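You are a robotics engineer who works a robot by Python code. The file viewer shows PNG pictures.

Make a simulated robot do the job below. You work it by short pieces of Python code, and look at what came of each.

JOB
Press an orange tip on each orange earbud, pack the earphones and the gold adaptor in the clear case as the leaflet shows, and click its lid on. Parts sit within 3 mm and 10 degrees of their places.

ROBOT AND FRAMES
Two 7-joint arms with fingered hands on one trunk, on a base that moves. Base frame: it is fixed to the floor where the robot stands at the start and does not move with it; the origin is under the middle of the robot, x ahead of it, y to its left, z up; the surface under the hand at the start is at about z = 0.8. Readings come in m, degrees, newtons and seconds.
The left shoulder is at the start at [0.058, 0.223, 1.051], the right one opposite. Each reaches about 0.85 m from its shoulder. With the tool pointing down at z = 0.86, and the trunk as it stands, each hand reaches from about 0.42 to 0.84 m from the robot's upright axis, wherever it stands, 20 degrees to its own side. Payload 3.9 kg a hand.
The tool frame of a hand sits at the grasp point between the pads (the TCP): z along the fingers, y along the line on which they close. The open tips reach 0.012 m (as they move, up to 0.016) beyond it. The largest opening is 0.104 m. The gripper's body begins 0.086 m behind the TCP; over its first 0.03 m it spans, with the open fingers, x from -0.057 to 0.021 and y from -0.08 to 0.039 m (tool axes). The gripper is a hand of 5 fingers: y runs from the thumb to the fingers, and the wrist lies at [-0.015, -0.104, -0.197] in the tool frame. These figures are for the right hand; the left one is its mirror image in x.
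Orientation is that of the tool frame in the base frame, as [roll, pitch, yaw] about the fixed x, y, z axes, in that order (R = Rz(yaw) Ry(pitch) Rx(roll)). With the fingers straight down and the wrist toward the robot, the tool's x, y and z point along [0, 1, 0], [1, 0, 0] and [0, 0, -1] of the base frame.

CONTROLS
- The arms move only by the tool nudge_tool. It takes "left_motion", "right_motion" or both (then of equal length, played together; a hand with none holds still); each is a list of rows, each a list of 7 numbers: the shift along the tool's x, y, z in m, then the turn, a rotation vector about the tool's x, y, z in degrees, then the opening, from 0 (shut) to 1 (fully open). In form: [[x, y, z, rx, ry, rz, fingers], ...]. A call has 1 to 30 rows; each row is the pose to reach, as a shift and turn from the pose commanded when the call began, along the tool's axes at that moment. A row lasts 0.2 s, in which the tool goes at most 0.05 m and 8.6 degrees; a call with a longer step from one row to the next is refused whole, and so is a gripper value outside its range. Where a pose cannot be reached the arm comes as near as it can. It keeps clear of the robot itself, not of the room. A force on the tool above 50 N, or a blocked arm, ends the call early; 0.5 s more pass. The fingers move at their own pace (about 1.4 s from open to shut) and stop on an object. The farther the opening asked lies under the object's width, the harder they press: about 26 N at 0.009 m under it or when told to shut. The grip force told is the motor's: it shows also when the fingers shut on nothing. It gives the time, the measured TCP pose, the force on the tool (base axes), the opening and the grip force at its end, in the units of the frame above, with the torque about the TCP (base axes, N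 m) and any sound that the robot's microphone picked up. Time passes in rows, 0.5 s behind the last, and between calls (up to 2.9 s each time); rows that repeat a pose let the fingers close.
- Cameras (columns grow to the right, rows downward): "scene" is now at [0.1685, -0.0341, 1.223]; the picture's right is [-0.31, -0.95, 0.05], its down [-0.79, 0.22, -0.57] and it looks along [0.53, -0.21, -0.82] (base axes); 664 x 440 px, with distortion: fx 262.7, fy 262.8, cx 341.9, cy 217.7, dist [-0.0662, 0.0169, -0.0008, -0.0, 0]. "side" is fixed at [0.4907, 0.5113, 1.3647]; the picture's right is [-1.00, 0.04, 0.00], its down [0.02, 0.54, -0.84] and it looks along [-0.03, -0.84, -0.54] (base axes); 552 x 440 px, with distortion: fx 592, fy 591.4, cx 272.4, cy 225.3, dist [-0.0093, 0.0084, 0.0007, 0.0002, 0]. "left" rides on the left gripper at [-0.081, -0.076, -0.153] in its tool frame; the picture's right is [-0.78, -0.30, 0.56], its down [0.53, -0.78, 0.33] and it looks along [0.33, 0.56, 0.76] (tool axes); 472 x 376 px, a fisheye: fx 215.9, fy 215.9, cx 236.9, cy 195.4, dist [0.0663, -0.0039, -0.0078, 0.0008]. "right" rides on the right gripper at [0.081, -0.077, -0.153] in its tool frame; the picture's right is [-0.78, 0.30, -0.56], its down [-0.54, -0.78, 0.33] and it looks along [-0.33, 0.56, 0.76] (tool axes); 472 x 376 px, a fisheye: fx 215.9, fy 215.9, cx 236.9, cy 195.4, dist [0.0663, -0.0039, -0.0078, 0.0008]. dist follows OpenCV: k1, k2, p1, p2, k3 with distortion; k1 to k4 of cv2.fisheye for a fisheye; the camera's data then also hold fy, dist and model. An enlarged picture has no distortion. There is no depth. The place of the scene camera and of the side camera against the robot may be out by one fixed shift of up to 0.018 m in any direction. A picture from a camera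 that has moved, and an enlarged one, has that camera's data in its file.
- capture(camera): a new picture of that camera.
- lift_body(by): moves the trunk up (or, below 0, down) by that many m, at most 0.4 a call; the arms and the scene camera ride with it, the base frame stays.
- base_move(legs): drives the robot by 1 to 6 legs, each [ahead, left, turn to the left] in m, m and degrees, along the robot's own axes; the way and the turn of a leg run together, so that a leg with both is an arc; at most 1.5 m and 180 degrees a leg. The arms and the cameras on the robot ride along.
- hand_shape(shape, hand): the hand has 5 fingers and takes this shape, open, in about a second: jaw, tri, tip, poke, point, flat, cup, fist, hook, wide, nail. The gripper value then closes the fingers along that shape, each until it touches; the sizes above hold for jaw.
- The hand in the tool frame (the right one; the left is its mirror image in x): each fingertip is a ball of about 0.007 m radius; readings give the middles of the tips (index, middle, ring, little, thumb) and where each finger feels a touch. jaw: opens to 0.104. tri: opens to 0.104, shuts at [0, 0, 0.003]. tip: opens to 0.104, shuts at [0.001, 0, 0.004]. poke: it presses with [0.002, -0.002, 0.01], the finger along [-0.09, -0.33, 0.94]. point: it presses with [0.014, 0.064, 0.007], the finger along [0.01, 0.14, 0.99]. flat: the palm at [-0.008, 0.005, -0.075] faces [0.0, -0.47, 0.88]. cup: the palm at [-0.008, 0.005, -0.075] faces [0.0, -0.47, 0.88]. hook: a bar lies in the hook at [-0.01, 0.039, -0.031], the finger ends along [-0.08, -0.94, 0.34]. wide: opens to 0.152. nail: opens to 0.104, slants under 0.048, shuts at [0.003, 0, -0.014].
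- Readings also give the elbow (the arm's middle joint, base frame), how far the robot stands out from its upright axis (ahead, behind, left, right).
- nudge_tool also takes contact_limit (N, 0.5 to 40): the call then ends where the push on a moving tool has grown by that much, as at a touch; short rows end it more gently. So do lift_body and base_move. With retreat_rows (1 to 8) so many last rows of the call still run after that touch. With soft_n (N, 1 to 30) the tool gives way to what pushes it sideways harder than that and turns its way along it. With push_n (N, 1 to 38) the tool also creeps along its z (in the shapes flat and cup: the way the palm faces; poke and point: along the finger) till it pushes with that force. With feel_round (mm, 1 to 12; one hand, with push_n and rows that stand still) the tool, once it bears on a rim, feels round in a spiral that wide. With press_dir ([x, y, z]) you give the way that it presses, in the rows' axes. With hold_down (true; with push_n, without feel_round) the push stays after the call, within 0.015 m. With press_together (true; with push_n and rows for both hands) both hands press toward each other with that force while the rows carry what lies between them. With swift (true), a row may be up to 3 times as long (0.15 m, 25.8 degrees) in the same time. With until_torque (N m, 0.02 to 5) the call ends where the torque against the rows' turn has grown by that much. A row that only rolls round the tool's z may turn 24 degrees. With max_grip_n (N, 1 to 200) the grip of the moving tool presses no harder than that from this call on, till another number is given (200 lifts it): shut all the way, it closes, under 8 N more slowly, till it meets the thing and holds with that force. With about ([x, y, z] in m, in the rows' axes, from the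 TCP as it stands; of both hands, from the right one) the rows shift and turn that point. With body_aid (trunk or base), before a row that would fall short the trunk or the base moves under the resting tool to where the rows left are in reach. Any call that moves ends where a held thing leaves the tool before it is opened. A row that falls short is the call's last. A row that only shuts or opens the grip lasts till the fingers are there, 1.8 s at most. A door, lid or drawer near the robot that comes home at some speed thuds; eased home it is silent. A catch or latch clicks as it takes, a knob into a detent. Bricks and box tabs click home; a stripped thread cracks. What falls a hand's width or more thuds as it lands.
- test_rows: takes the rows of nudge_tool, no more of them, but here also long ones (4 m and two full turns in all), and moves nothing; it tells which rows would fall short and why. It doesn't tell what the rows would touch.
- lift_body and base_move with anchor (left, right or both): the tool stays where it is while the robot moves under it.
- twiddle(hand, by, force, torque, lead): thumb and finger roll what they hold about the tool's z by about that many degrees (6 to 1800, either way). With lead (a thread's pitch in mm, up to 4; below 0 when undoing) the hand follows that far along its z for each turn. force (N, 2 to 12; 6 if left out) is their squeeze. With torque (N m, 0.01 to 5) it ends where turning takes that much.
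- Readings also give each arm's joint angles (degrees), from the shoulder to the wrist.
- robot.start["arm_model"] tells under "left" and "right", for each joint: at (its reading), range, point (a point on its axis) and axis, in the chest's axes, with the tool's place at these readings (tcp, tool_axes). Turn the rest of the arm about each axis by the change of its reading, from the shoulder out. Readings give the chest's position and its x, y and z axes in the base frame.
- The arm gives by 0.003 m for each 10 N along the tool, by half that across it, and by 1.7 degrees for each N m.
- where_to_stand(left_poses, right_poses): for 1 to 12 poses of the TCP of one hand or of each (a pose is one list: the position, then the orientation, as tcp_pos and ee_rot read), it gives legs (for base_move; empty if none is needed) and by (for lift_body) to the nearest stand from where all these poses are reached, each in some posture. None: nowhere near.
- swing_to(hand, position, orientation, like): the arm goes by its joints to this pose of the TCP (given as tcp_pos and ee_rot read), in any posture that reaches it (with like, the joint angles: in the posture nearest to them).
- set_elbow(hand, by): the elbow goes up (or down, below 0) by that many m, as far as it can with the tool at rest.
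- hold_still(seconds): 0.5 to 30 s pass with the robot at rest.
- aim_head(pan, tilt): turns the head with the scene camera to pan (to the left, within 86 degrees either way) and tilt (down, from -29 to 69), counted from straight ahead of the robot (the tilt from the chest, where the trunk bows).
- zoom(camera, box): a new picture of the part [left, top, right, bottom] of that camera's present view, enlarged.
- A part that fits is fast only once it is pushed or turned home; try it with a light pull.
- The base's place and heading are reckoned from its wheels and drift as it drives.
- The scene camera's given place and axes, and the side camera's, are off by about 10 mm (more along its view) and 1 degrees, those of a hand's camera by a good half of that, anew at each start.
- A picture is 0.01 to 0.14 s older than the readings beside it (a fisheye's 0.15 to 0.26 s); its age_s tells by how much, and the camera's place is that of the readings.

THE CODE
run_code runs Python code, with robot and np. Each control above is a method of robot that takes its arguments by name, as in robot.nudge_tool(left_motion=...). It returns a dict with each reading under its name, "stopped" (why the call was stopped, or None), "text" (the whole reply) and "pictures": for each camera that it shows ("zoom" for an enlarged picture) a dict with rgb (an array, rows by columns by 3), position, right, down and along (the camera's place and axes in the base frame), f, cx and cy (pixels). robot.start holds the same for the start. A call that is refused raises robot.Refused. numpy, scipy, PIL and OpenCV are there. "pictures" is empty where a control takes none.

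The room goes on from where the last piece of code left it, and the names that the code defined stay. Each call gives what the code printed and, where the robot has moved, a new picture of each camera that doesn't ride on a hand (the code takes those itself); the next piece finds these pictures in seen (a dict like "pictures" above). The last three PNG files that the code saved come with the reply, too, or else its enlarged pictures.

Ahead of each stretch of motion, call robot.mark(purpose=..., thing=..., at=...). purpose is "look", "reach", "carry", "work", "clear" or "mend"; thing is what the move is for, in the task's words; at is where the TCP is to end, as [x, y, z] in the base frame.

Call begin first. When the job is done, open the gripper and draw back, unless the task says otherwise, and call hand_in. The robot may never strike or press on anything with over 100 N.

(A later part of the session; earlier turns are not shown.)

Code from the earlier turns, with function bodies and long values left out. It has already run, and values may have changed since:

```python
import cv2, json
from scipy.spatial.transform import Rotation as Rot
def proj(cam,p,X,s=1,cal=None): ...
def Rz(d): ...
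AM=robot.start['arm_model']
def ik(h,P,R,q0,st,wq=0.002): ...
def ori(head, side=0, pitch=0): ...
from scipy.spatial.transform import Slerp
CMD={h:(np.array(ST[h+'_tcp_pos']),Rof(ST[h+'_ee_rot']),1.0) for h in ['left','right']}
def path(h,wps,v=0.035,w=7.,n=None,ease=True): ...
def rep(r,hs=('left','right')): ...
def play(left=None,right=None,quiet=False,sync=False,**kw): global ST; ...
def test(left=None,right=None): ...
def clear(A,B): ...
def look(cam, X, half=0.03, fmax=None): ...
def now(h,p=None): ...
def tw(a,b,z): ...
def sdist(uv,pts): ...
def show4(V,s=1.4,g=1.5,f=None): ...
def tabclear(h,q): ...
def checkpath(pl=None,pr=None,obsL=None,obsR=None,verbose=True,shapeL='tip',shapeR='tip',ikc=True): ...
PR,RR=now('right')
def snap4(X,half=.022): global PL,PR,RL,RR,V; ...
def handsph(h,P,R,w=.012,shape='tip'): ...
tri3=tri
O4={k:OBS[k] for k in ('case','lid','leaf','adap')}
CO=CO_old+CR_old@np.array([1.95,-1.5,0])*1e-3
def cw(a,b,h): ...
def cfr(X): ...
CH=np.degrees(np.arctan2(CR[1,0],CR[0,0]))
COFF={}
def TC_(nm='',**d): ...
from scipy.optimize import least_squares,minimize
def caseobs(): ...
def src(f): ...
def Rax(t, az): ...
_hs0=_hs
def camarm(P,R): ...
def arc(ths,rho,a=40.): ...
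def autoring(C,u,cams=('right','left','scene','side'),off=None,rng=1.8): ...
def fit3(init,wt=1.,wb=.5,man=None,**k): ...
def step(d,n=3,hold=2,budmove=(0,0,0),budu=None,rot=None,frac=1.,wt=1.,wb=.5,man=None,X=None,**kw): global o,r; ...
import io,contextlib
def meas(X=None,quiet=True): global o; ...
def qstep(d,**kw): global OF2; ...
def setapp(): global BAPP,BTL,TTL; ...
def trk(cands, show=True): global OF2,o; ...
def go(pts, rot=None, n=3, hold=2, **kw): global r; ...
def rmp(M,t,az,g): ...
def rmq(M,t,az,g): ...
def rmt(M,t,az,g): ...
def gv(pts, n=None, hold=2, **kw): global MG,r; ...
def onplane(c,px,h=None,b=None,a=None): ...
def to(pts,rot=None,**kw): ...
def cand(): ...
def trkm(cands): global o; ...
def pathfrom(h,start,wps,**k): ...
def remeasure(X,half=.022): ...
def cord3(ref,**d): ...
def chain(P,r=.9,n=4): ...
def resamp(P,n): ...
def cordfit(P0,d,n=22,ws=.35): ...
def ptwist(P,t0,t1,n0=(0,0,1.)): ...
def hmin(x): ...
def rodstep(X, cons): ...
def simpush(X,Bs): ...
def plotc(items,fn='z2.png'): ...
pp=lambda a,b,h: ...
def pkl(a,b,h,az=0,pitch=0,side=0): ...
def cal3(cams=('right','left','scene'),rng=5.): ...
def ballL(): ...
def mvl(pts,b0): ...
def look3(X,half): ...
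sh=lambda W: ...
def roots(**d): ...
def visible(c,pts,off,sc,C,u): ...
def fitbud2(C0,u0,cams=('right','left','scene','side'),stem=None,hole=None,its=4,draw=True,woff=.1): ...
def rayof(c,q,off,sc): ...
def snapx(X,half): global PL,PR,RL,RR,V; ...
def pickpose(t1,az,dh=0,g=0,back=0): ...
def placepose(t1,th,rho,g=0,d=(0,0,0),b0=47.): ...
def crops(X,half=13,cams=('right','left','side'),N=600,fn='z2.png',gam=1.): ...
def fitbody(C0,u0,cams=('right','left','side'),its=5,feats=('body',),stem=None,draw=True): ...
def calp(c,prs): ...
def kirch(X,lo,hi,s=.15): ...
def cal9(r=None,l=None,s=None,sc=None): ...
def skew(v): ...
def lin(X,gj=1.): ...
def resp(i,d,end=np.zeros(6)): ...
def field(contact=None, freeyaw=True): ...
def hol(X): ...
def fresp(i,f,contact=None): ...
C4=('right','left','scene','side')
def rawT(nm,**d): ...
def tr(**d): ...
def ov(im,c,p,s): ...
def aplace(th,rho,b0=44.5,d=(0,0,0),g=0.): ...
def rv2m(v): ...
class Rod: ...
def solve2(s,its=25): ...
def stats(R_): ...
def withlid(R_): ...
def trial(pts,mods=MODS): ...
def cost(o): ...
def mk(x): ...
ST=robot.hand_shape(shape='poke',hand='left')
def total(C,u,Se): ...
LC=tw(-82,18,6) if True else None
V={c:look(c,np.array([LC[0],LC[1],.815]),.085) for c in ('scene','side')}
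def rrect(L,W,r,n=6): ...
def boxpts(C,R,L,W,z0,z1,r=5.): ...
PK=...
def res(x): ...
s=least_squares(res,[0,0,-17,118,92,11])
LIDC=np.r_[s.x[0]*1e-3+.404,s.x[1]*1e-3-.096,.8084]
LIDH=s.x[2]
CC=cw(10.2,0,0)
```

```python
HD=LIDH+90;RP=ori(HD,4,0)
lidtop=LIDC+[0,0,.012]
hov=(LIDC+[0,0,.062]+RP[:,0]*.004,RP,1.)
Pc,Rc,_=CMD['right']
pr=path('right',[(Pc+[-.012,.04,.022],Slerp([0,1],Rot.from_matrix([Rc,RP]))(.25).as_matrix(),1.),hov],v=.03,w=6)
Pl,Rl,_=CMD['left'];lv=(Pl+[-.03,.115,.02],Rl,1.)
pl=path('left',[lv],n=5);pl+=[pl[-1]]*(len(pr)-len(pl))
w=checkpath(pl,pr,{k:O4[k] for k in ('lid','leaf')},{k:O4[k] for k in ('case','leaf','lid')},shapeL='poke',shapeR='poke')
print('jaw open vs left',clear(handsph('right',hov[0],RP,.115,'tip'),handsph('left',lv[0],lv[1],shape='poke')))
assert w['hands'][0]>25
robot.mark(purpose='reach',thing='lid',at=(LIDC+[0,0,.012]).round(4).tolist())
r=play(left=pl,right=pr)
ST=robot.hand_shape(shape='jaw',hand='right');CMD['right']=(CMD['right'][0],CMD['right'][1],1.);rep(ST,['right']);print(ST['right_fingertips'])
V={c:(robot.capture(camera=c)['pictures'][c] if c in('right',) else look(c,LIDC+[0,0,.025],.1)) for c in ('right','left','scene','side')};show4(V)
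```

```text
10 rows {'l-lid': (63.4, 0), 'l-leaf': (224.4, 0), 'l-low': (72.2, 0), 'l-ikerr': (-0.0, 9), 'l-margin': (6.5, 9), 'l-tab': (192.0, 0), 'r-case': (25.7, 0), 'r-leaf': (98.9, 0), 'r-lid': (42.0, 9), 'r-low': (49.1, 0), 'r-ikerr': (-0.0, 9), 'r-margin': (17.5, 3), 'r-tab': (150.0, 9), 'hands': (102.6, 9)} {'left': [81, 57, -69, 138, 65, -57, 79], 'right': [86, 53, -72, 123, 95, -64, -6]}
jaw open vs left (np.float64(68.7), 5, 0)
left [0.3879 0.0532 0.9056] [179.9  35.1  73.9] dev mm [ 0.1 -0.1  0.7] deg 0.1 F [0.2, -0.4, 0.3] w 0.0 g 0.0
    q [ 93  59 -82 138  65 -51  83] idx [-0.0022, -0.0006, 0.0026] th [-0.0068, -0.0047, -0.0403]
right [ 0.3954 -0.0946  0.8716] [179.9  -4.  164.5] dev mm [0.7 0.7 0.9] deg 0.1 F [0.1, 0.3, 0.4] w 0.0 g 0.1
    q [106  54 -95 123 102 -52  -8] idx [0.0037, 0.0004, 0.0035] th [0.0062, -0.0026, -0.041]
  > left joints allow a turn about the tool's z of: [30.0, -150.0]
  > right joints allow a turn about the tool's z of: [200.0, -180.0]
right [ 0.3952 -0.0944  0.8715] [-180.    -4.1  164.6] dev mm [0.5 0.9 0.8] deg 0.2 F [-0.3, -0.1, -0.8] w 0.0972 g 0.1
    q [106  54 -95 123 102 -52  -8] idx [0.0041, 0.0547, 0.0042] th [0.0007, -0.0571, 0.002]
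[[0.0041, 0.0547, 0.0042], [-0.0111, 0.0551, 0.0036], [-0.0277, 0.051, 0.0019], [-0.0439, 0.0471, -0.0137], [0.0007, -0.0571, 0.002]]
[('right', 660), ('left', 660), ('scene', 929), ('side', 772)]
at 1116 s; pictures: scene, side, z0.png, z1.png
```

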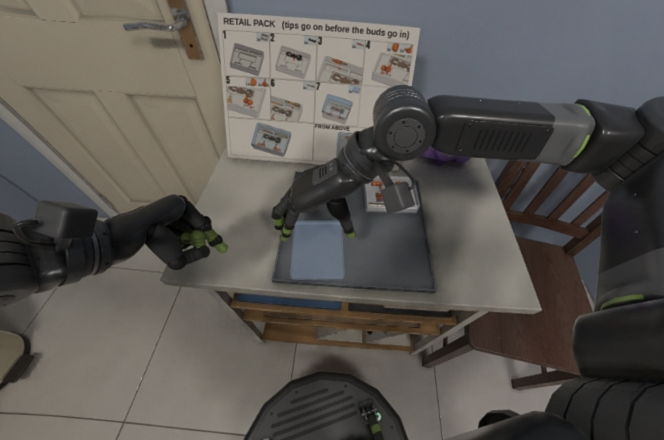

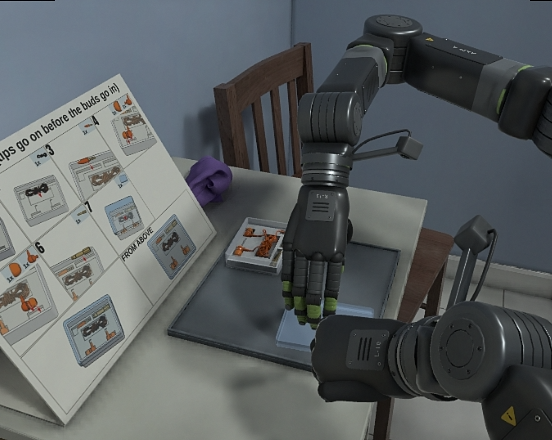

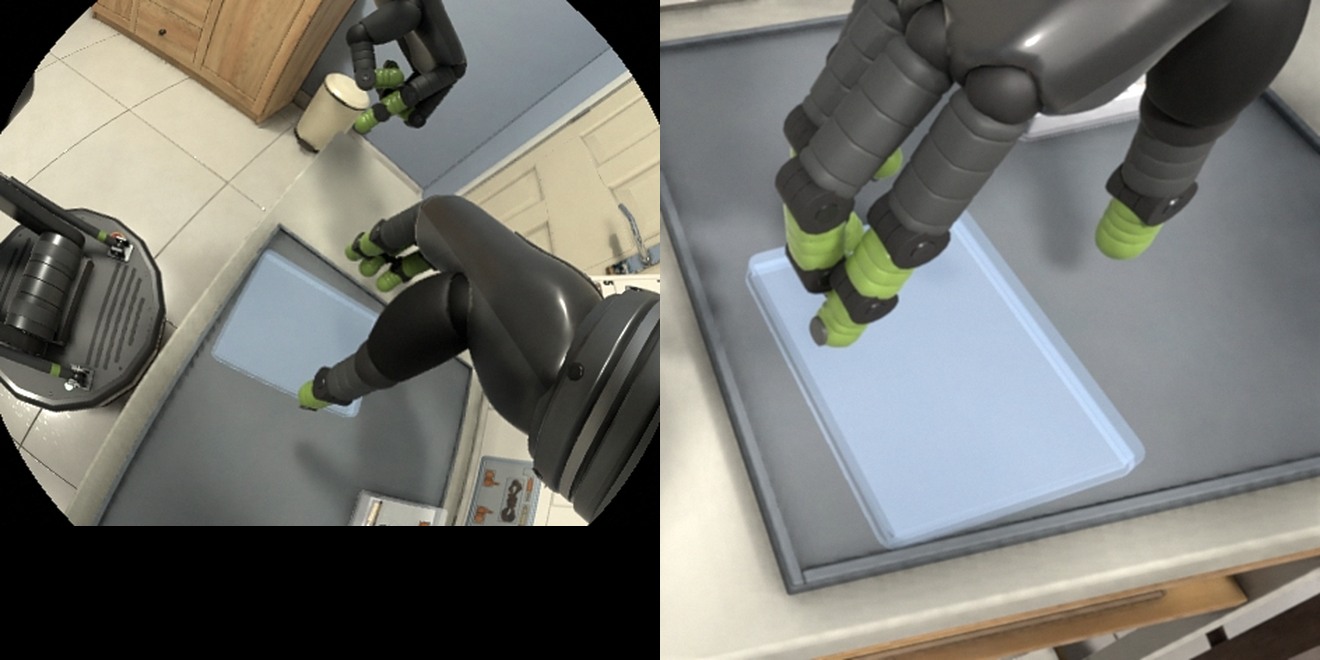

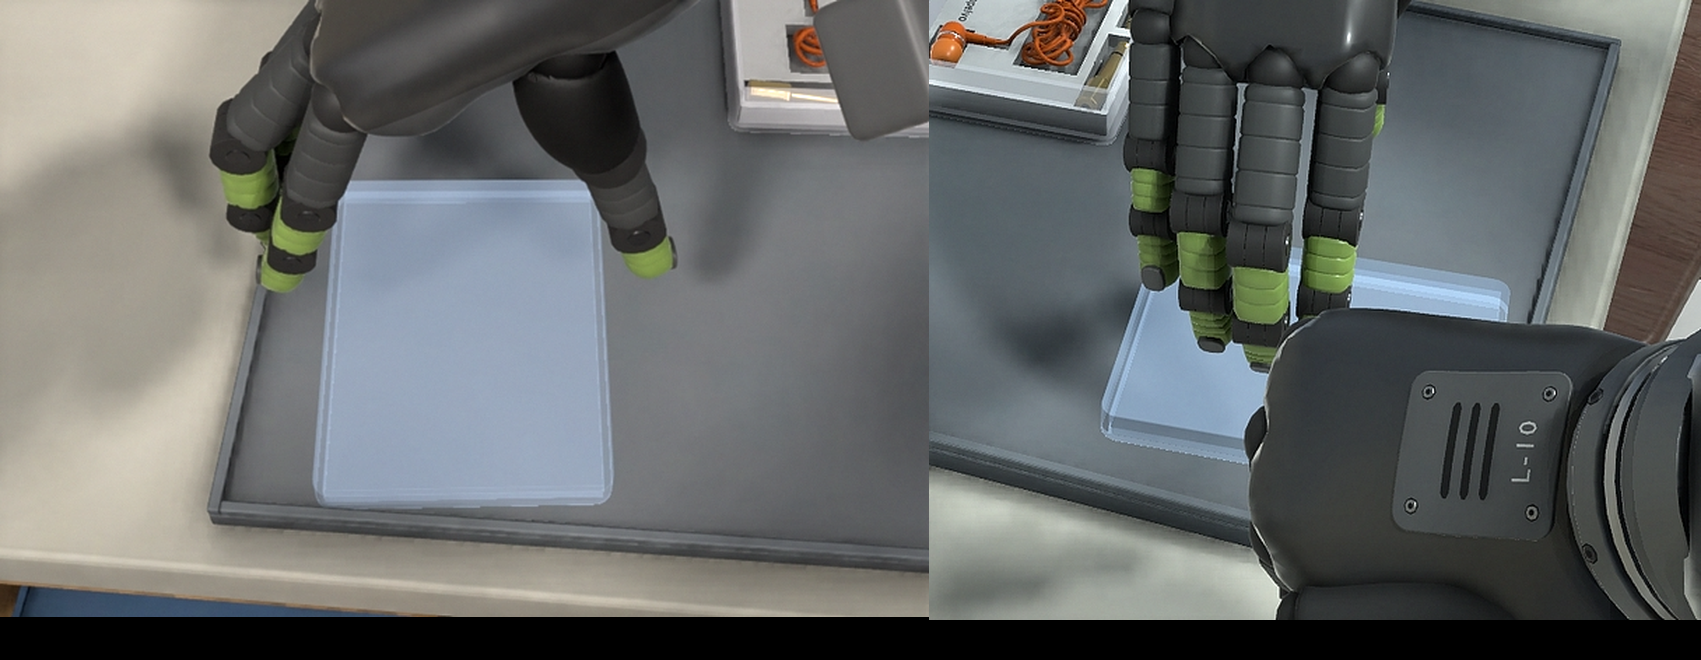

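```python
r=robot.capture(camera='right');print({k:r.get(k) for k in ('right_grip_width','right_fingertips')})
PK={'scene':np.array([(380,181),(480,181),(570,181),(333,260),(322,380),(314,475),(604,260),(609,380),(613,470),(345,506),(460,505),(590,503)],float),
    'left':np.array([(760,308),(815,425),(872,527),(920,540),(1020,508),(1110,478),(1120,420),(1050,325),(985,235),(770,250)],float)-[660,0],
    'side':np.array([(1125,443),(1230,461),(1108,385),(1135,310),(1400,264),(1480,276),(1508,305)],float)-[929,0]}
def res(x):
    C=np.r_[x[0]*1e-3+.404,x[1]*1e-3-.096,.8084];R=Rz(x[2]);X=boxpts(C,R,x[3],x[4],0,x[5]);e=[]
    for c,p in PK.items():
        sc=V[c]['f']/np.linalg.norm(C-V[c]['position'])*1e-3;o=COFF[c]+(x[6:8] if c=='left' else 0);e+=list(sdist(proj(c,V[c],X)+o*sc,p/1.4)/sc)
    return np.r_[e,(x[5]-11.5)*.5,x[6:8]*.1]
s=least_squares(res,[-5,0,-15.6,119,93,12,0,0],loss='soft_l1');print(s.x.round(2),s.fun.round(1))
Fi=TC_('index',scene=(281,274),left=(840,322)) if False else None
P,R=now('right');ft=np.array(ST['right_fingertips'])
def tr(nm,**d):
    dd={c:np.array(p,float)-COFF[c]*V[c]['f']*1.4/np.linalg.norm(CO-V[c]['position'])*1e-3-(s.x[6:8]*V[c]['f']*1.4/np.linalg.norm(LIDC-V[c]['position'])*1e-3 if c=='left' else 0) for c,p in d.items()};X,e=tri3(dd);print(nm,((X-P)@R*1e3).round(1),e);return X
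tr('index',scene=(281,274),left=(841-660,323));tr('thumb',scene=(648,256),left=(1120-660,235));print(ft[[0,4]]*1e3)
```

```text
{'right_grip_width': None, 'right_fingertips': None}
[ -5.09  -0.74 -15.91 118.87  93.72  10.71   0.18  -1.08] [ 0.1  0.1  0.1 -0.3 -0.  -0.   0.3  0.1  0.  -0.2  0.  -0.1 -0.5  1.1 -0.8  0.1  0.1 -0.3 -0.6 -0.3  0.5 -0.   0.7  0.4 -0.  -0.2 -0.1  0.2  0.3 -0.4  0.
 -0.1]
index [ 7.3 52.4 -2.7] [ 0.  -0.7  0.1  0.7]
thumb [ -7.3 -59.5  11.8] [-0.   0.4 -0.1 -0.3]
[[  4.1  54.7   4.2]
 [  0.7 -57.1   2. ]]
at 1116 s; pictures: none, as the robot has not moved
```

```python
LIDC=np.r_[s.x[0]*1e-3+.404,s.x[1]*1e-3-.096,.8084];LIDH=s.x[2];HD=LIDH+90;RP=ori(HD,3,0)
def lidgrip(z,g=1.,dy=0.): return (LIDC+[0,0,z]+RP[:,0]*.004+RP[:,1]*dy,RP,g)
p=path('right',[lidgrip(.028)],n=4)
r=play(right=p+[p[-1]]*2);print(r['right_fingertips'])
V={c:look(c,LIDC+[0,0,.012],.075) for c in ('right','left','scene','side')}
P,R=now('right');ft=np.array(ST['right_fingertips'])
def ov(im,c,p,s_):
    for X in P+ft@R.T:
        uv=proj(c,p,X[None],s_)[0];rr=.007*p['f']*s_/np.linalg.norm(X-p['position']);cv2.circle(im,tuple(np.round(uv).astype(int).tolist()),int(rr),(255,0,0),1,cv2.LINE_AA)
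    X=boxpts(LIDC,Rz(LIDH),119,93.6,0,11.3)
    for Q in (X[:24],X[24:]): cv2.polylines(im,[np.round(proj(c,p,Q,s_)*8).astype(np.int32)],True,(255,255,0),1,cv2.LINE_AA,3)
show4(V,f=ov)
```

```text
right [ 0.3949 -0.094   0.8365] [-179.9   -3.3  164.1] dev mm [-0.2  1.6 -0.1] deg 0.3 F [0.7, -0.5, 0.0] w 0.1021 g 0.1
    q [102  54 -97 123  96 -48  -7] idx [0.0056, 0.0576, 0.0035] th [-0.0004, -0.0587, 0.002]
  > left_mean force: [-0.01, 0.45, 0.13]
  > right_mean force: [-0.34, 0.23, 0.15]
  > right joints allow a turn about the tool's z of: [150.0, -180.0]
[[0.0056, 0.0576, 0.0035], [-0.0104, 0.0583, 0.0041], [-0.0283, 0.0592, 0.0], [-0.0422, 0.0536, -0.0168], [-0.0004, -0.0587, 0.002]]
[('right', 660), ('left', 660), ('scene', 929), ('side', 772)]
at 1117 s; pictures: scene, side, z0.png, z1.png
```

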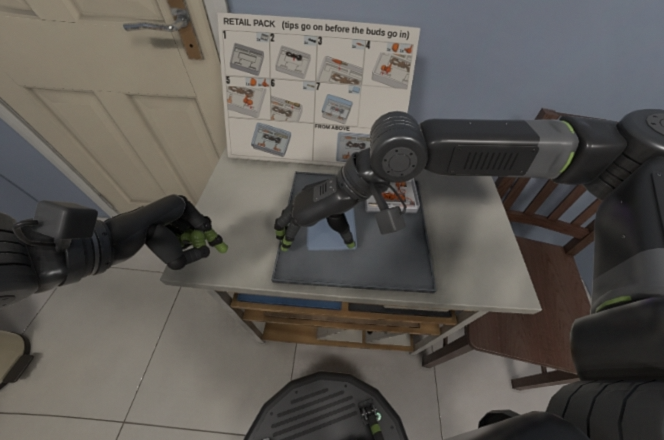

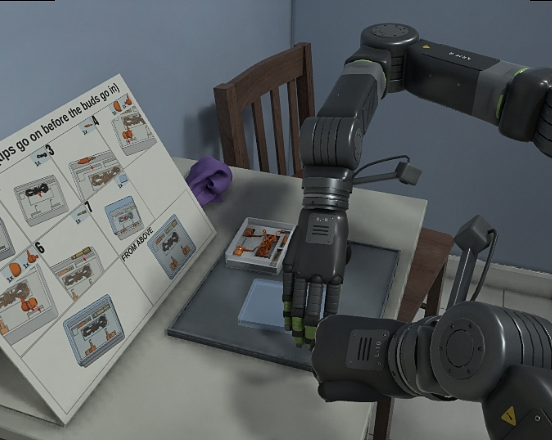

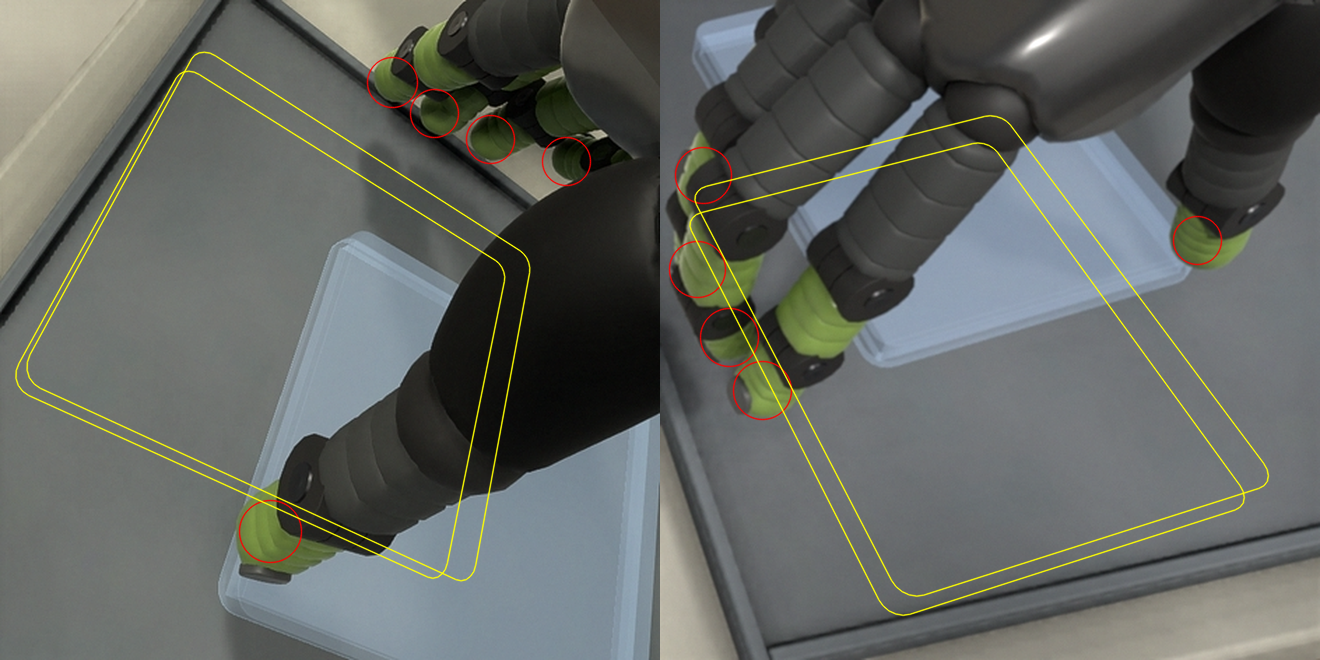

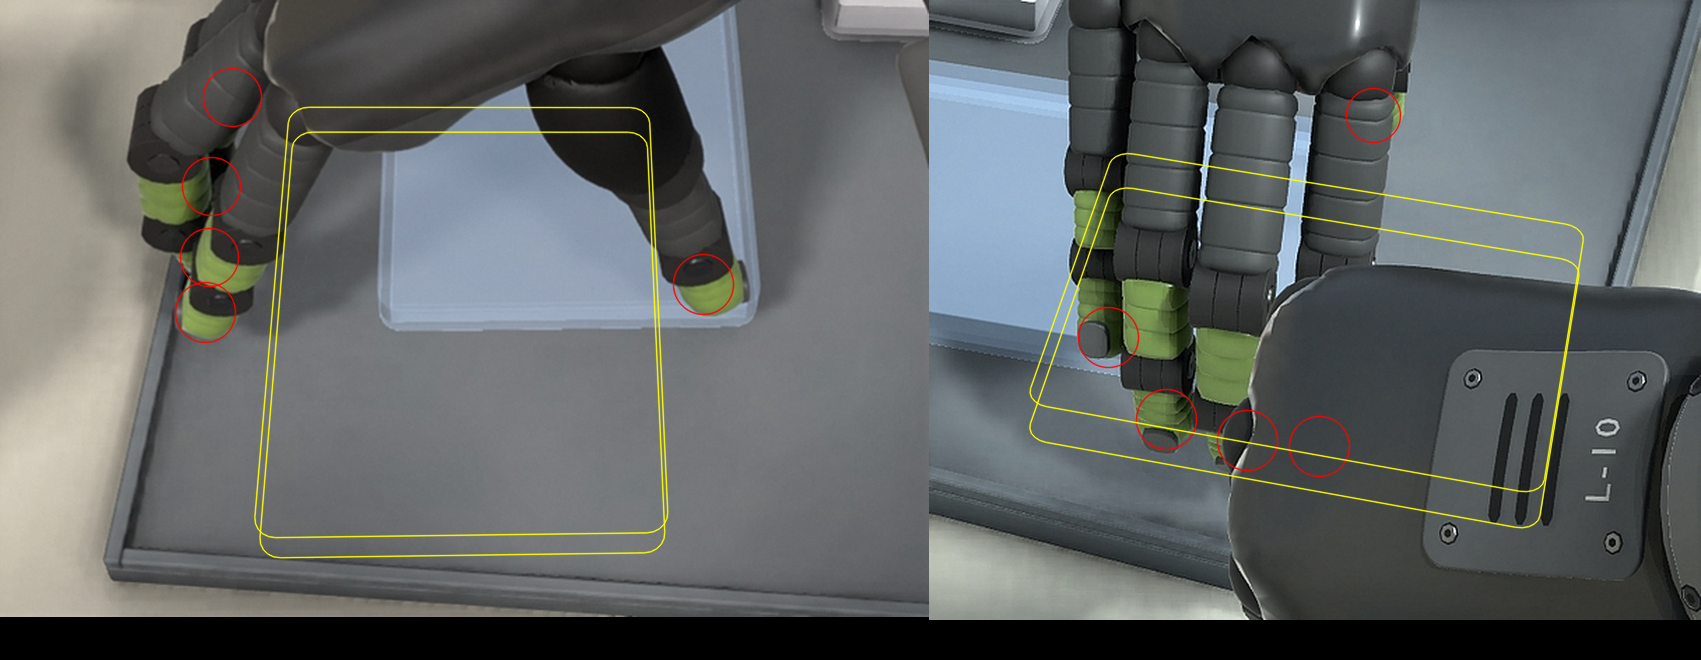

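```python
print(ST['text'][-900:])
LC2=LIDC+Rz(LIDH)@np.array([.066,-.024,0])
V={c:look(c,LC2+[0,0,.006],.105) for c in ('right','left','scene','side')};show4(V)
```

```text
50.6, 82.6]
left_elbow: [0.2425, 0.4936, 1.0332]
right_tcp_pos: [0.3949, -0.094, 0.8365]
right_ee_rot: [-179.9, -3.3, 164.1]
right_wrist_force: [0.7, -0.5, 0.0]
right_mean force: [-0.34, 0.23, 0.15]
right_wrist_torque: [-0.01, 0.02, 0.0]
right_grip_width: 0.1021
right_grasp_force: 0.1
right_shape: jaw
right_fingertips: [[0.0056, 0.0576, 0.0035], [-0.0104, 0.0583, 0.0041], [-0.0283, 0.0592, 0.0], [-0.0422, 0.0536, -0.0168], [-0.0004, -0.0587, 0.002]]
right_joint angles: [102.3, 54.0, -97.4, 123.3, 96.0, -48.4, -6.8]
right_elbow: [0.2646, -0.4759, 1.0609]
right joints allow a turn about the tool's z of: [150.0, -180.0]
trunk travel left (down, up): [-0.176, 0.215]
robot x, y, heading: [0.0013, 0.0006, 0.0]
stands out: [0.466, 0.423, 0.56, 0.542]
chest position: [0.0193, -0.0003, 1.06]
chest axes: [[0.9865, 0.0, -0.1638], [0.0, 1.0, 0.0], [0.1638, 0.0, 0.9865]]
head pan, tilt: [-18.1, 45.9]
[('right', 660), ('left', 660), ('scene', 929), ('side', 772)]
at 1117 s; pictures: z0.png, z1.png
```

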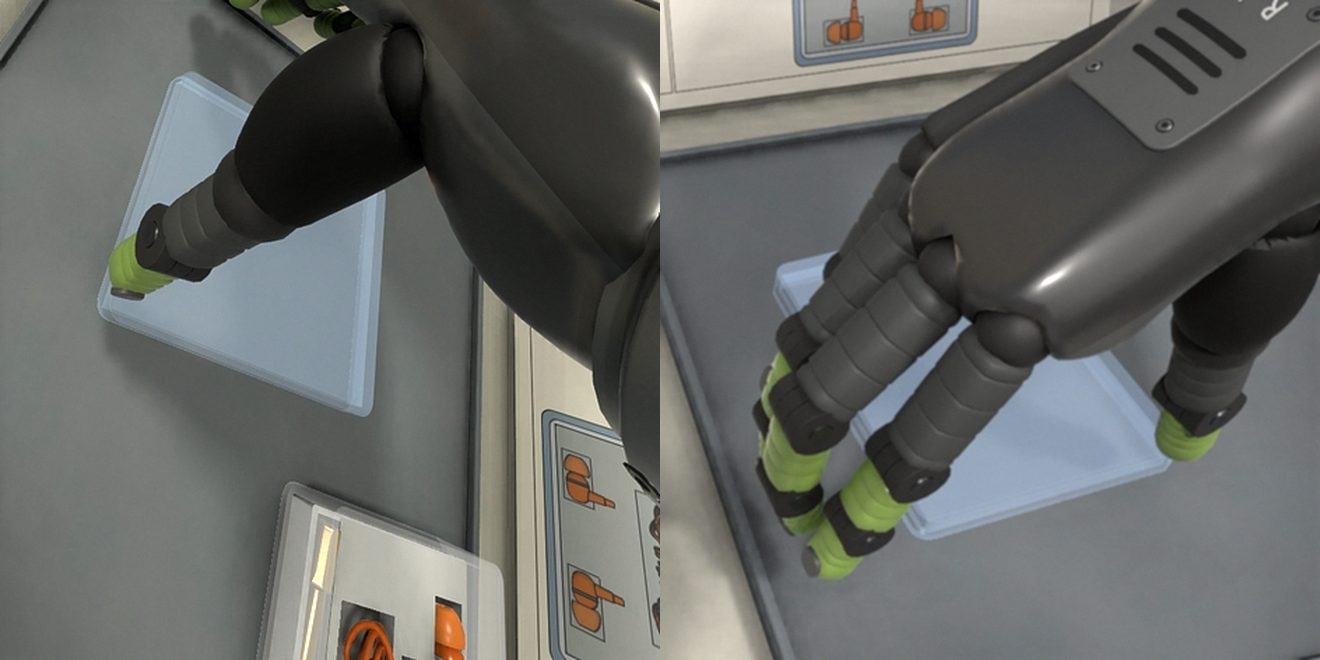

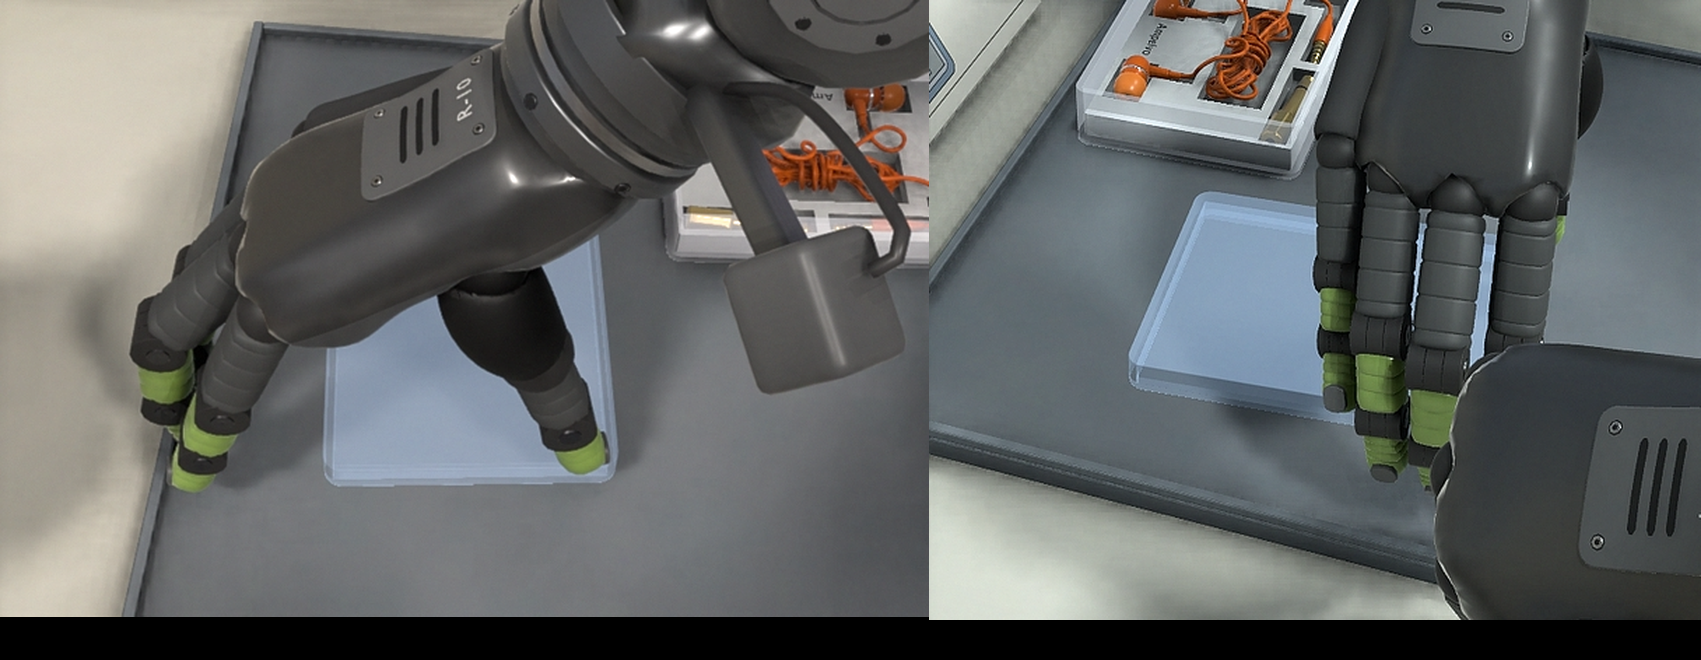

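```python
PK={'right':np.array([(168,92),(135,195),(101,292),(120,329),(230,369),(345,413),(375,390),(381,280),(385,205),(205,79),(243,103)],float),
 'left':np.array([(800,258),(830,251),(786,318),(910,528),(945,535),(1050,503),(1150,474),(1110,358),(1150,405)],float)-[660,0],
 'scene':np.array([(326,360),(324,455),(350,486),(470,485),(590,483),(600,250),(609,350),(618,450)],float),
 'side':np.array([(1186,215),(1160,280),(1132,348),(1150,392),(1250,409),(1345,424),(1220,194),(1310,210)],float)-[929,0]}
def fitlid(PK,C0,H0,free=('right','left'),z=None):
    cams=list(PK)
    def res(x):
        C=C0+np.r_[x[:2],0]*1e-3;R=Rz(H0+x[2]);X=boxpts(C,R,x[3],x[4],0,x[5]);e=[]
        for i,(c,p) in enumerate(PK.items()):
            sc=V[c]['f']/np.linalg.norm(C-V[c]['position'])*1e-3;o=COFF[c]+x[6+2*i:8+2*i];e+=list(sdist(proj(c,V[c],X)+o*sc,p/1.4)/sc/.4)
        return np.r_[e,(x[5]-11.3)/.7,(x[3]-119)/.7,(x[4]-93.6)/.7,x[6:]/np.repeat([3. if c in free else .3 for c in cams],2)]
    s=least_squares(res,np.r_[0,0,0,119,93.6,11.3,np.zeros(2*len(cams))],loss='soft_l1');print(s.x.round(1),'rms %.2f'%np.sqrt((s.fun**2).mean()));return C0+np.r_[s.x[:2],0]*1e-3,H0+s.x[2],s.x
LID0=LIDC.copy();LIDC,LIDH,x_=fitlid(PK,LC2,LIDH);print(LIDC,LIDH,'moved',(LIDC-LID0)*1e3,'case frame',cfr(LIDC),'right cam total off',COFF['right']+x_[6:8])
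HD=LIDH+90;RP=ori(HD,3,0)
Pg,Rg,_=lidgrip(.012);print('thumb at grip',cfr(Pg+Rg@ft[4]),'index',cfr(Pg+Rg@ft[0]))
```

```text
[ -6.7  -0.    0.7 120.3  93.8  10.    1.5  -0.7   0.6  -1.7   0.1  -0.    0.    0.2] rms 0.86
[ 0.4491 -0.1379  0.8084] -15.204070453259266 moved [ 50.2366 -41.1791   0.    ] case frame [-64.9 128.2 -11.8] right cam total off [ 2.9132 -2.508 ]
thumb at grip [-66.5  69.4  -1.6] index [-76.7 185.5  -2.8]
at 1117 s; pictures: none, as the robot has not moved
```

```python
import inspect
print(now('right'),now('left'))
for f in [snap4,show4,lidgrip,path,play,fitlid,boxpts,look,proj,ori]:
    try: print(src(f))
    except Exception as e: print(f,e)
V=snap4(LIDC+np.array([0.01,-0.05,0.005]),.13)
```

```text
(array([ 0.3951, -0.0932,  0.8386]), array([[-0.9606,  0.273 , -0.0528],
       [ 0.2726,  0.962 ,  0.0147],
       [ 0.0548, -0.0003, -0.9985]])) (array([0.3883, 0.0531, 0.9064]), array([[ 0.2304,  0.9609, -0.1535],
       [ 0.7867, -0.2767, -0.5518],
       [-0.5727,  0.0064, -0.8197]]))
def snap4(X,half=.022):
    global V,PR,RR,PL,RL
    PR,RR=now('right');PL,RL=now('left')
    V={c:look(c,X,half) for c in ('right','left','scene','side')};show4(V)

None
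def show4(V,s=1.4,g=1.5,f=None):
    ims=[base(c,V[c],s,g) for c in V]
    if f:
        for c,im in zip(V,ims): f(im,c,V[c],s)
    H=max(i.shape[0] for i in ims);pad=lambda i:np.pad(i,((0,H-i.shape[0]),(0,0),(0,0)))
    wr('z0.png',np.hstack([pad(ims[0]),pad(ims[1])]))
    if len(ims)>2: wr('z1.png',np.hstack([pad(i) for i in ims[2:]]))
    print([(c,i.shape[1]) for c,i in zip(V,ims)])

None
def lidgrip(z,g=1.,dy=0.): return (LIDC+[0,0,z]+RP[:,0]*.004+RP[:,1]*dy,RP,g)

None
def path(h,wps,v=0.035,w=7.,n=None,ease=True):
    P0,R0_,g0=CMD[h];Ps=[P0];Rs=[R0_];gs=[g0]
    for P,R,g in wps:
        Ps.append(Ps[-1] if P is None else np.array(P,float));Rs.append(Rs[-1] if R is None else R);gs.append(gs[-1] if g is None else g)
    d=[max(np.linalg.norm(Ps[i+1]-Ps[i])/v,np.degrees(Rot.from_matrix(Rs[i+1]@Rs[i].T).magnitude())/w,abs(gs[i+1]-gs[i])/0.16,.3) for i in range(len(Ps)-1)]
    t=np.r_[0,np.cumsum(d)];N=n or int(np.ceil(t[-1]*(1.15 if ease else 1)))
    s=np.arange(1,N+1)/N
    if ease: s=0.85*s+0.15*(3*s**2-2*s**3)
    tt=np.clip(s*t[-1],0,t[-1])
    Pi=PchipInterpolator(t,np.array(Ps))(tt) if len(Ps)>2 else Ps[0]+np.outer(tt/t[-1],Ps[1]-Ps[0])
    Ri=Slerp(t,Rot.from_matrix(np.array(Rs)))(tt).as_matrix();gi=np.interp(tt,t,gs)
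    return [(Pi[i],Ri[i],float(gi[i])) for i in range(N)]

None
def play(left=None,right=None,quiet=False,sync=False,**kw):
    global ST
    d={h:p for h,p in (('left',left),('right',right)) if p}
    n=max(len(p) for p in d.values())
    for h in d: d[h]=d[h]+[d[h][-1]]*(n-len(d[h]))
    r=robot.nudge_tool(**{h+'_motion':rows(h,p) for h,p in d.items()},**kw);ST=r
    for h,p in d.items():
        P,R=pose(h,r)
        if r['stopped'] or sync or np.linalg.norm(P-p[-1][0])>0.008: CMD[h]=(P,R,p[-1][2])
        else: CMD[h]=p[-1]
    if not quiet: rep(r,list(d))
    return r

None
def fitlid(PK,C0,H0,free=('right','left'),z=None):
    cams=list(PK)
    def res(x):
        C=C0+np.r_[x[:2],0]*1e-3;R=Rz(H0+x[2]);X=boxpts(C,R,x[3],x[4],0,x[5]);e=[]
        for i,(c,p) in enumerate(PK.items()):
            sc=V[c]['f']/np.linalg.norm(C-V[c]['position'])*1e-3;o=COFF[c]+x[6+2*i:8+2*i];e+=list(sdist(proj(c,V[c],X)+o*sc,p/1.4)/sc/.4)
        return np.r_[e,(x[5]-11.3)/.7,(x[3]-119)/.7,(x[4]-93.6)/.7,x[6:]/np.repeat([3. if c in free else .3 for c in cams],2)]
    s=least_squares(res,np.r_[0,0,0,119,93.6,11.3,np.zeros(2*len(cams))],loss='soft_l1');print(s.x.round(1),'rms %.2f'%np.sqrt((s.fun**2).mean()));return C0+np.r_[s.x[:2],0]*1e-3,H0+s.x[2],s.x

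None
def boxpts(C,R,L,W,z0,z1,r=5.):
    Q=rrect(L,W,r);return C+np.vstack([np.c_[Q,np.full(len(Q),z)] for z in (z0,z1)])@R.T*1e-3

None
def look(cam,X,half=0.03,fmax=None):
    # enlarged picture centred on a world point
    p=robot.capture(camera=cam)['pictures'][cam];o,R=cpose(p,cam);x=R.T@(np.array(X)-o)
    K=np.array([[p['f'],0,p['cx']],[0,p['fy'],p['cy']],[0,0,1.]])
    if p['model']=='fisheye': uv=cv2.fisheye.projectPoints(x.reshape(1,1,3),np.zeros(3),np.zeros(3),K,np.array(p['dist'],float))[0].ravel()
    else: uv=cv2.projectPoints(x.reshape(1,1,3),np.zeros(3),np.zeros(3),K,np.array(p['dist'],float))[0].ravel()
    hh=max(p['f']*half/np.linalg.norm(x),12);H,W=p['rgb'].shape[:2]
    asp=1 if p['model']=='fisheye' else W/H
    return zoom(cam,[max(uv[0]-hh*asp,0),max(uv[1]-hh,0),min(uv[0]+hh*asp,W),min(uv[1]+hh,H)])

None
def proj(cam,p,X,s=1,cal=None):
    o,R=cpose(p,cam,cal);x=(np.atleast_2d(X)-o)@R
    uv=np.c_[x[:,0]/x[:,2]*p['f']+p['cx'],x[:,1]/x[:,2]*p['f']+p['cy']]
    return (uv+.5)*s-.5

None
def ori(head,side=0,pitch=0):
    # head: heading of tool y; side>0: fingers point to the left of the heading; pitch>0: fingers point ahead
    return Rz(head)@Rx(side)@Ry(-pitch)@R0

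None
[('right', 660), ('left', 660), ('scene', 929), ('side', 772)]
at 1117 s; pictures: z0.png, z1.png
```

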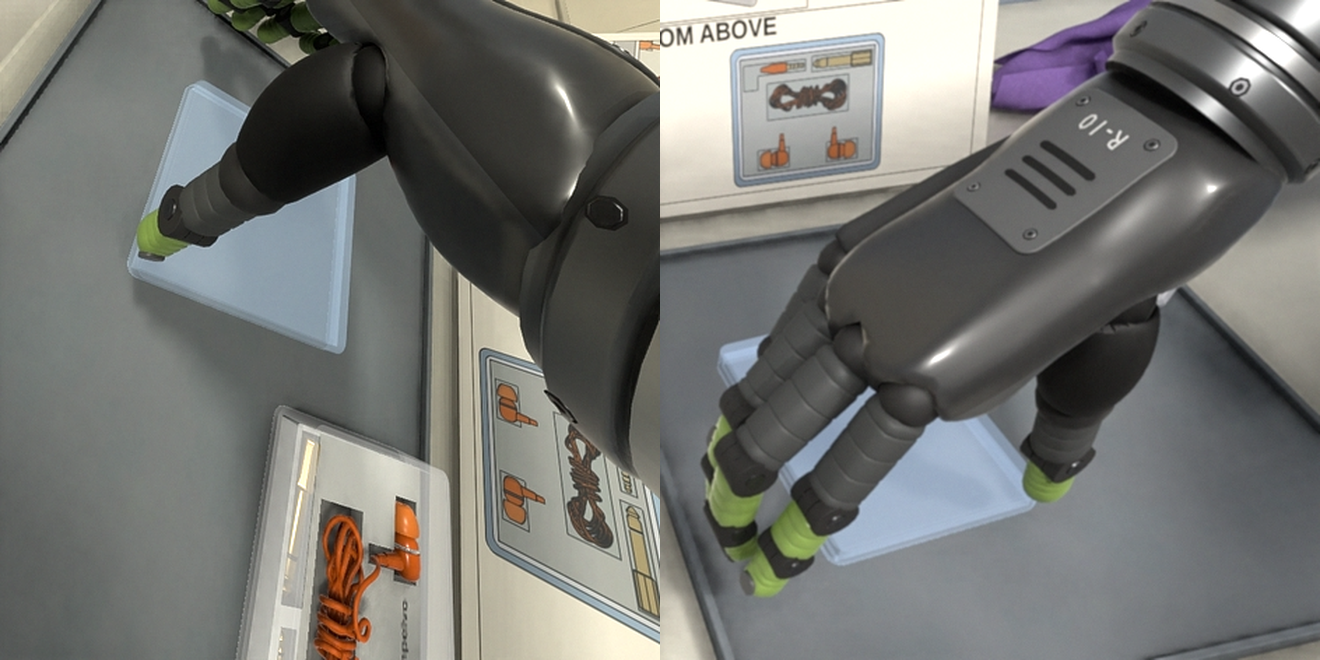

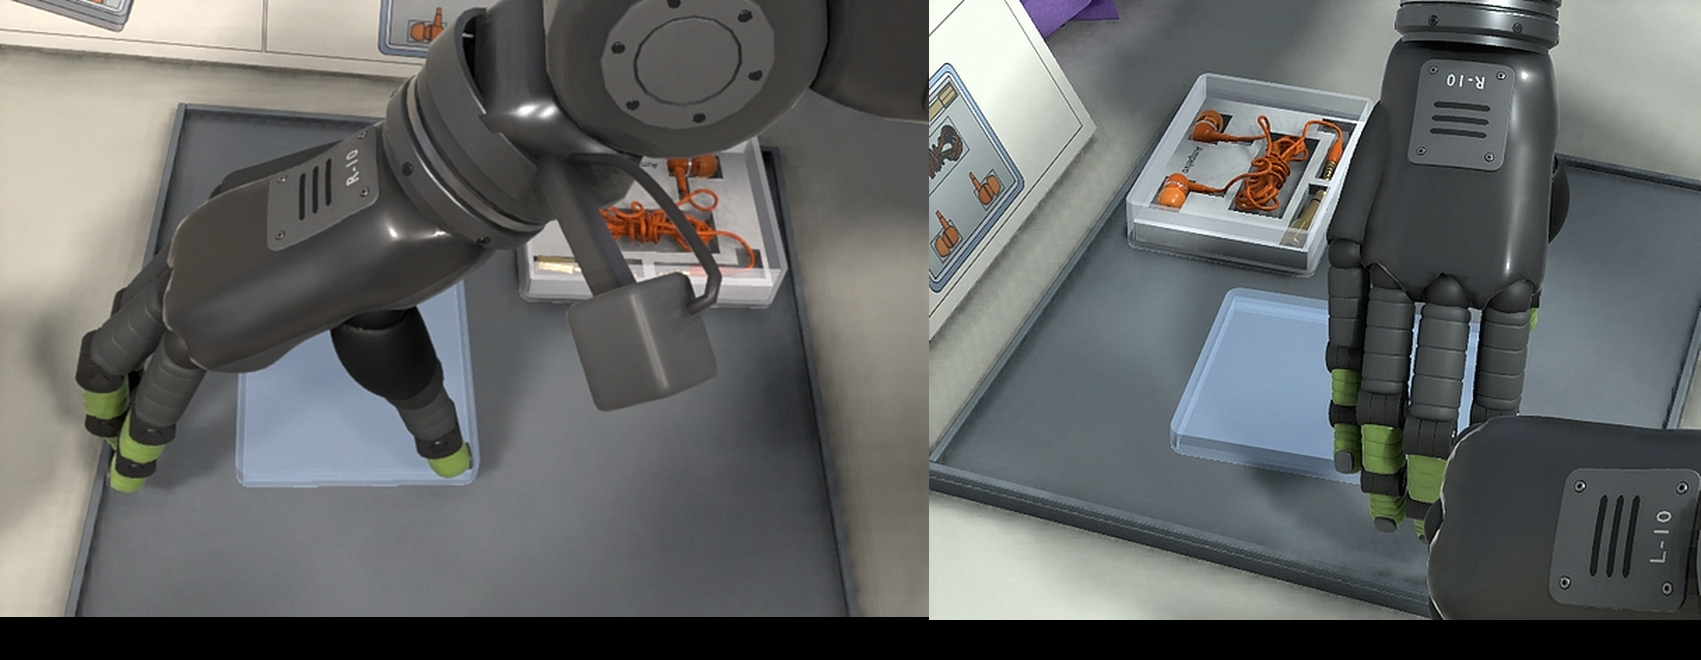

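```python
robot.mark(purpose='reach',thing='lid',at=list(map(float,lidgrip(.012)[0])))
P0=CMD['right'][0];P1=lidgrip(.029)[0]
pr=path('right',[((P0+P1)/2+[0,0,.006],None,1.),lidgrip(.029)],v=.016)
print(len(pr));test(right=pr) if 'right' in inspect.signature(test).parameters else None
r=play(right=pr+[pr[-1]]*2,contact_limit=4)
snap4(LIDC+np.array([0.0,0.0,0.005]),.095)
```

```text
5
every row is in reach
right fingertips at the last pose, as now bent (base frame): [[0.455, -0.079, 0.834], [0.471, -0.082, 0.833], [0.488, -0.087, 0.836], [0.501, -0.096, 0.852], [0.43, -0.193, 0.835]]
right [ 0.4443 -0.1352  0.8371] [-180.    -2.9  165.1] dev mm [-1.   1.7 -0.5] deg 0.3 F [0.0, 0.1, 0.1] w 0.1021 g 0.0
    q [102  56 -96 113 106 -52 -24] idx [0.0056, 0.0576, 0.0035] th [-0.0004, -0.0587, 0.002]
  > left_mean force: [0.4, 0.13, 0.09]
  > right_mean force: [-0.32, 0.11, -0.12]
  > right joints allow a turn about the tool's z of: [170.0, -160.0]
[('right', 660), ('left', 660), ('scene', 929), ('side', 772)]
at 1121 s; pictures: scene, side, z0.png, z1.png
```

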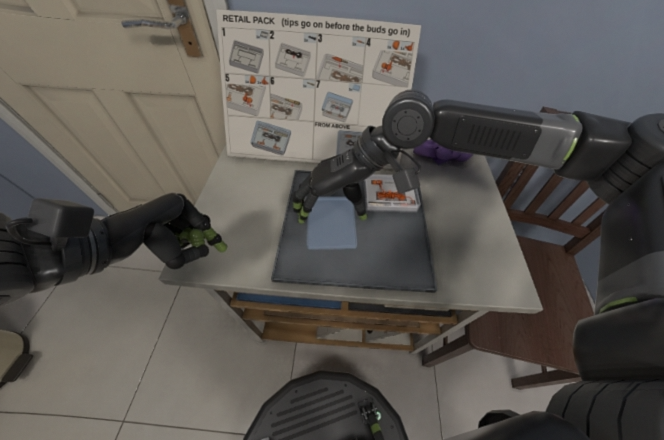

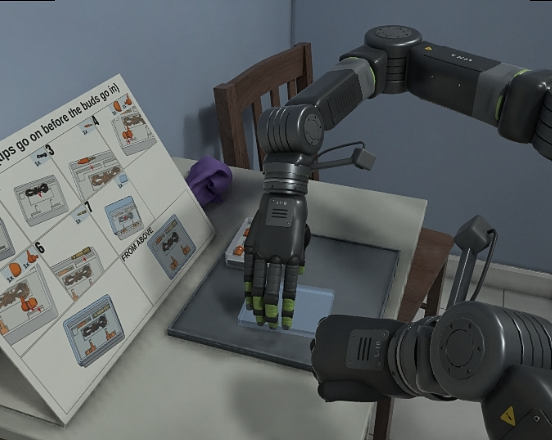

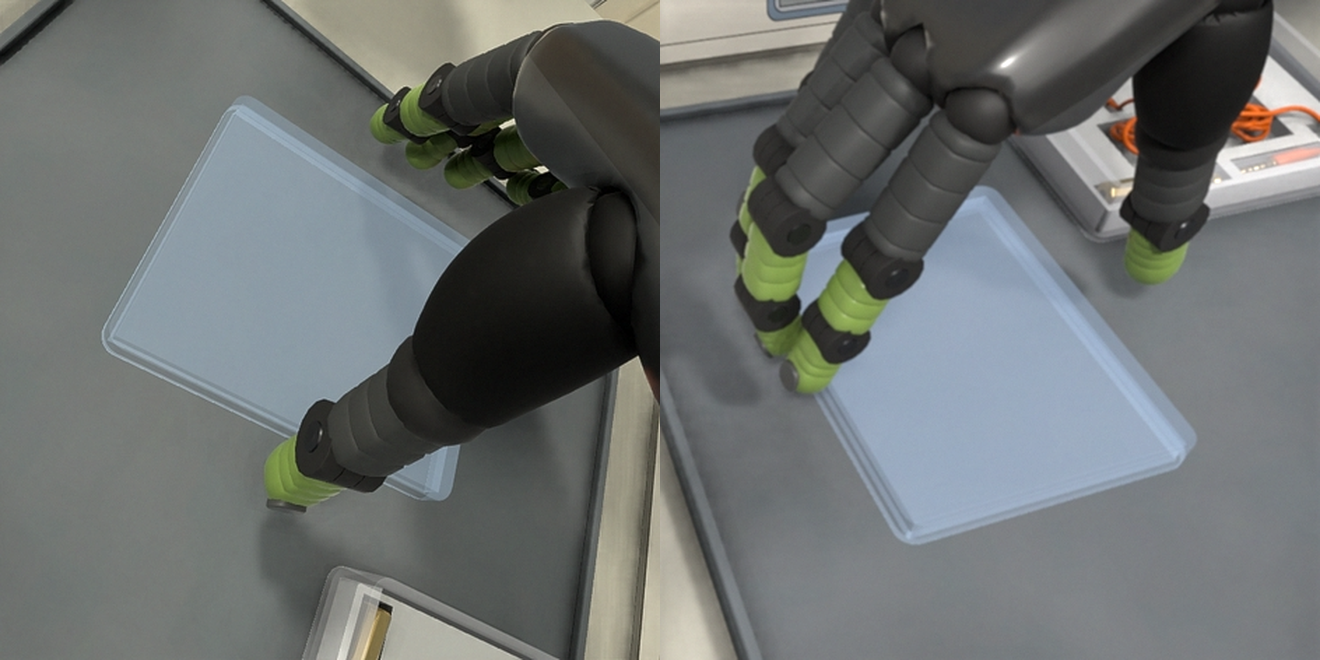

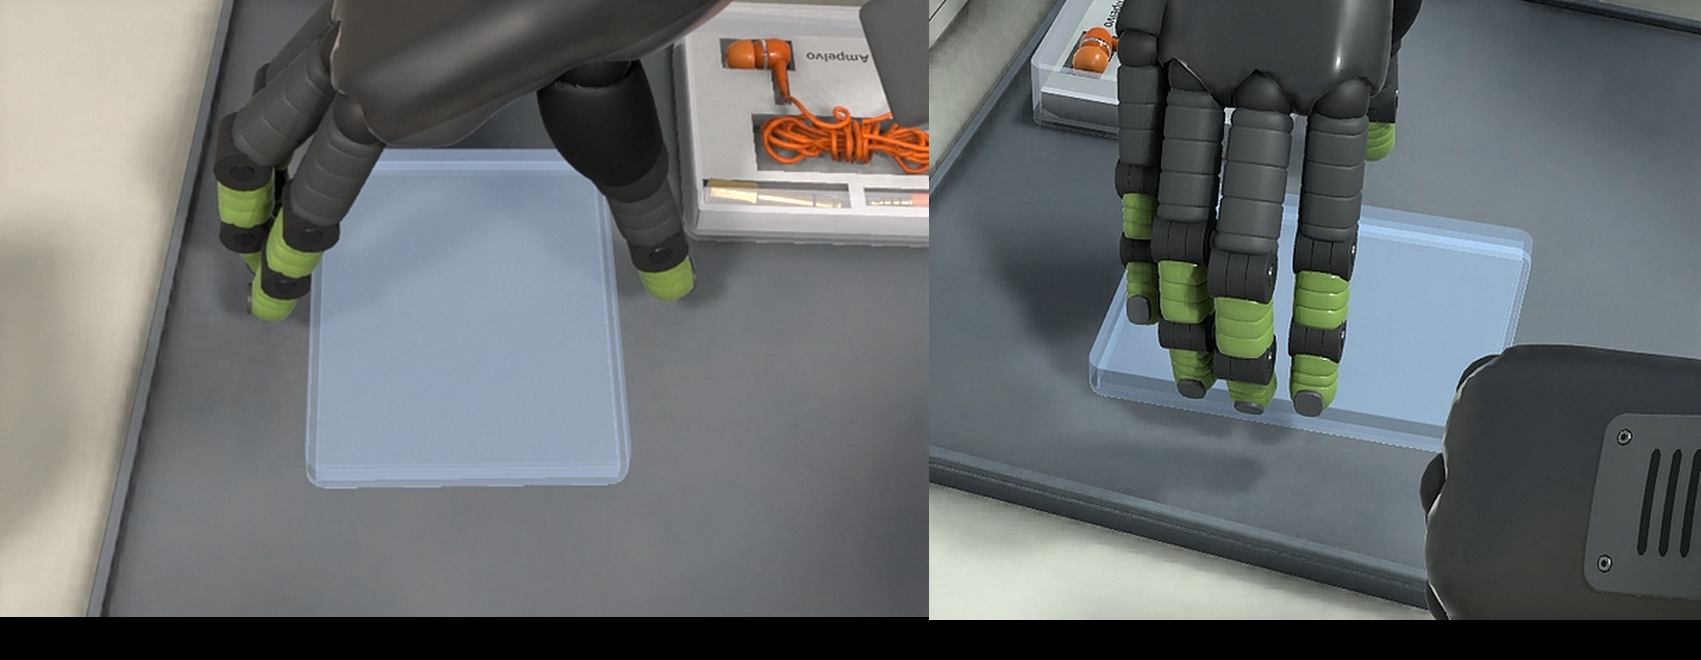

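```python
def drawbox(im,c,p,s,C,R,L=119.5,W=93.6,z0=0,z1=11,col=(255,255,0),r=5.):
    Q=rrect(L,W,r)
    sc=p['f']/np.linalg.norm(C-p['position'])*1e-3
    for z in (z0,z1):
        X=C+np.c_[Q,np.full(len(Q),z)]@R.T*1e-3
        uv=proj(c,p,X,s)+COFF[c]*sc*s
        cv2.polylines(im,[np.round(uv*16).astype(np.int32)],True,col,1,cv2.LINE_AA,4)
print(COFF)
show4(V,f=lambda im,c,p,s:drawbox(im,c,p,s,LIDC,Rz(LIDH)))
print(PR,(RR.T@(LIDC-PR)*1e3).round(1))
```

```text
{'right': array([ 1.4, -1.8]), 'left': array([-1.4,  1.2]), 'scene': array([-1.,  0.]), 'side': array([-0.2,  0.2])}
[('right', 660), ('left', 660), ('scene', 929), ('side', 772)]
[ 0.4431 -0.1366  0.8379] [-7.6  0.4 29.2]
at 1121 s; pictures: z0.png, z1.png
```

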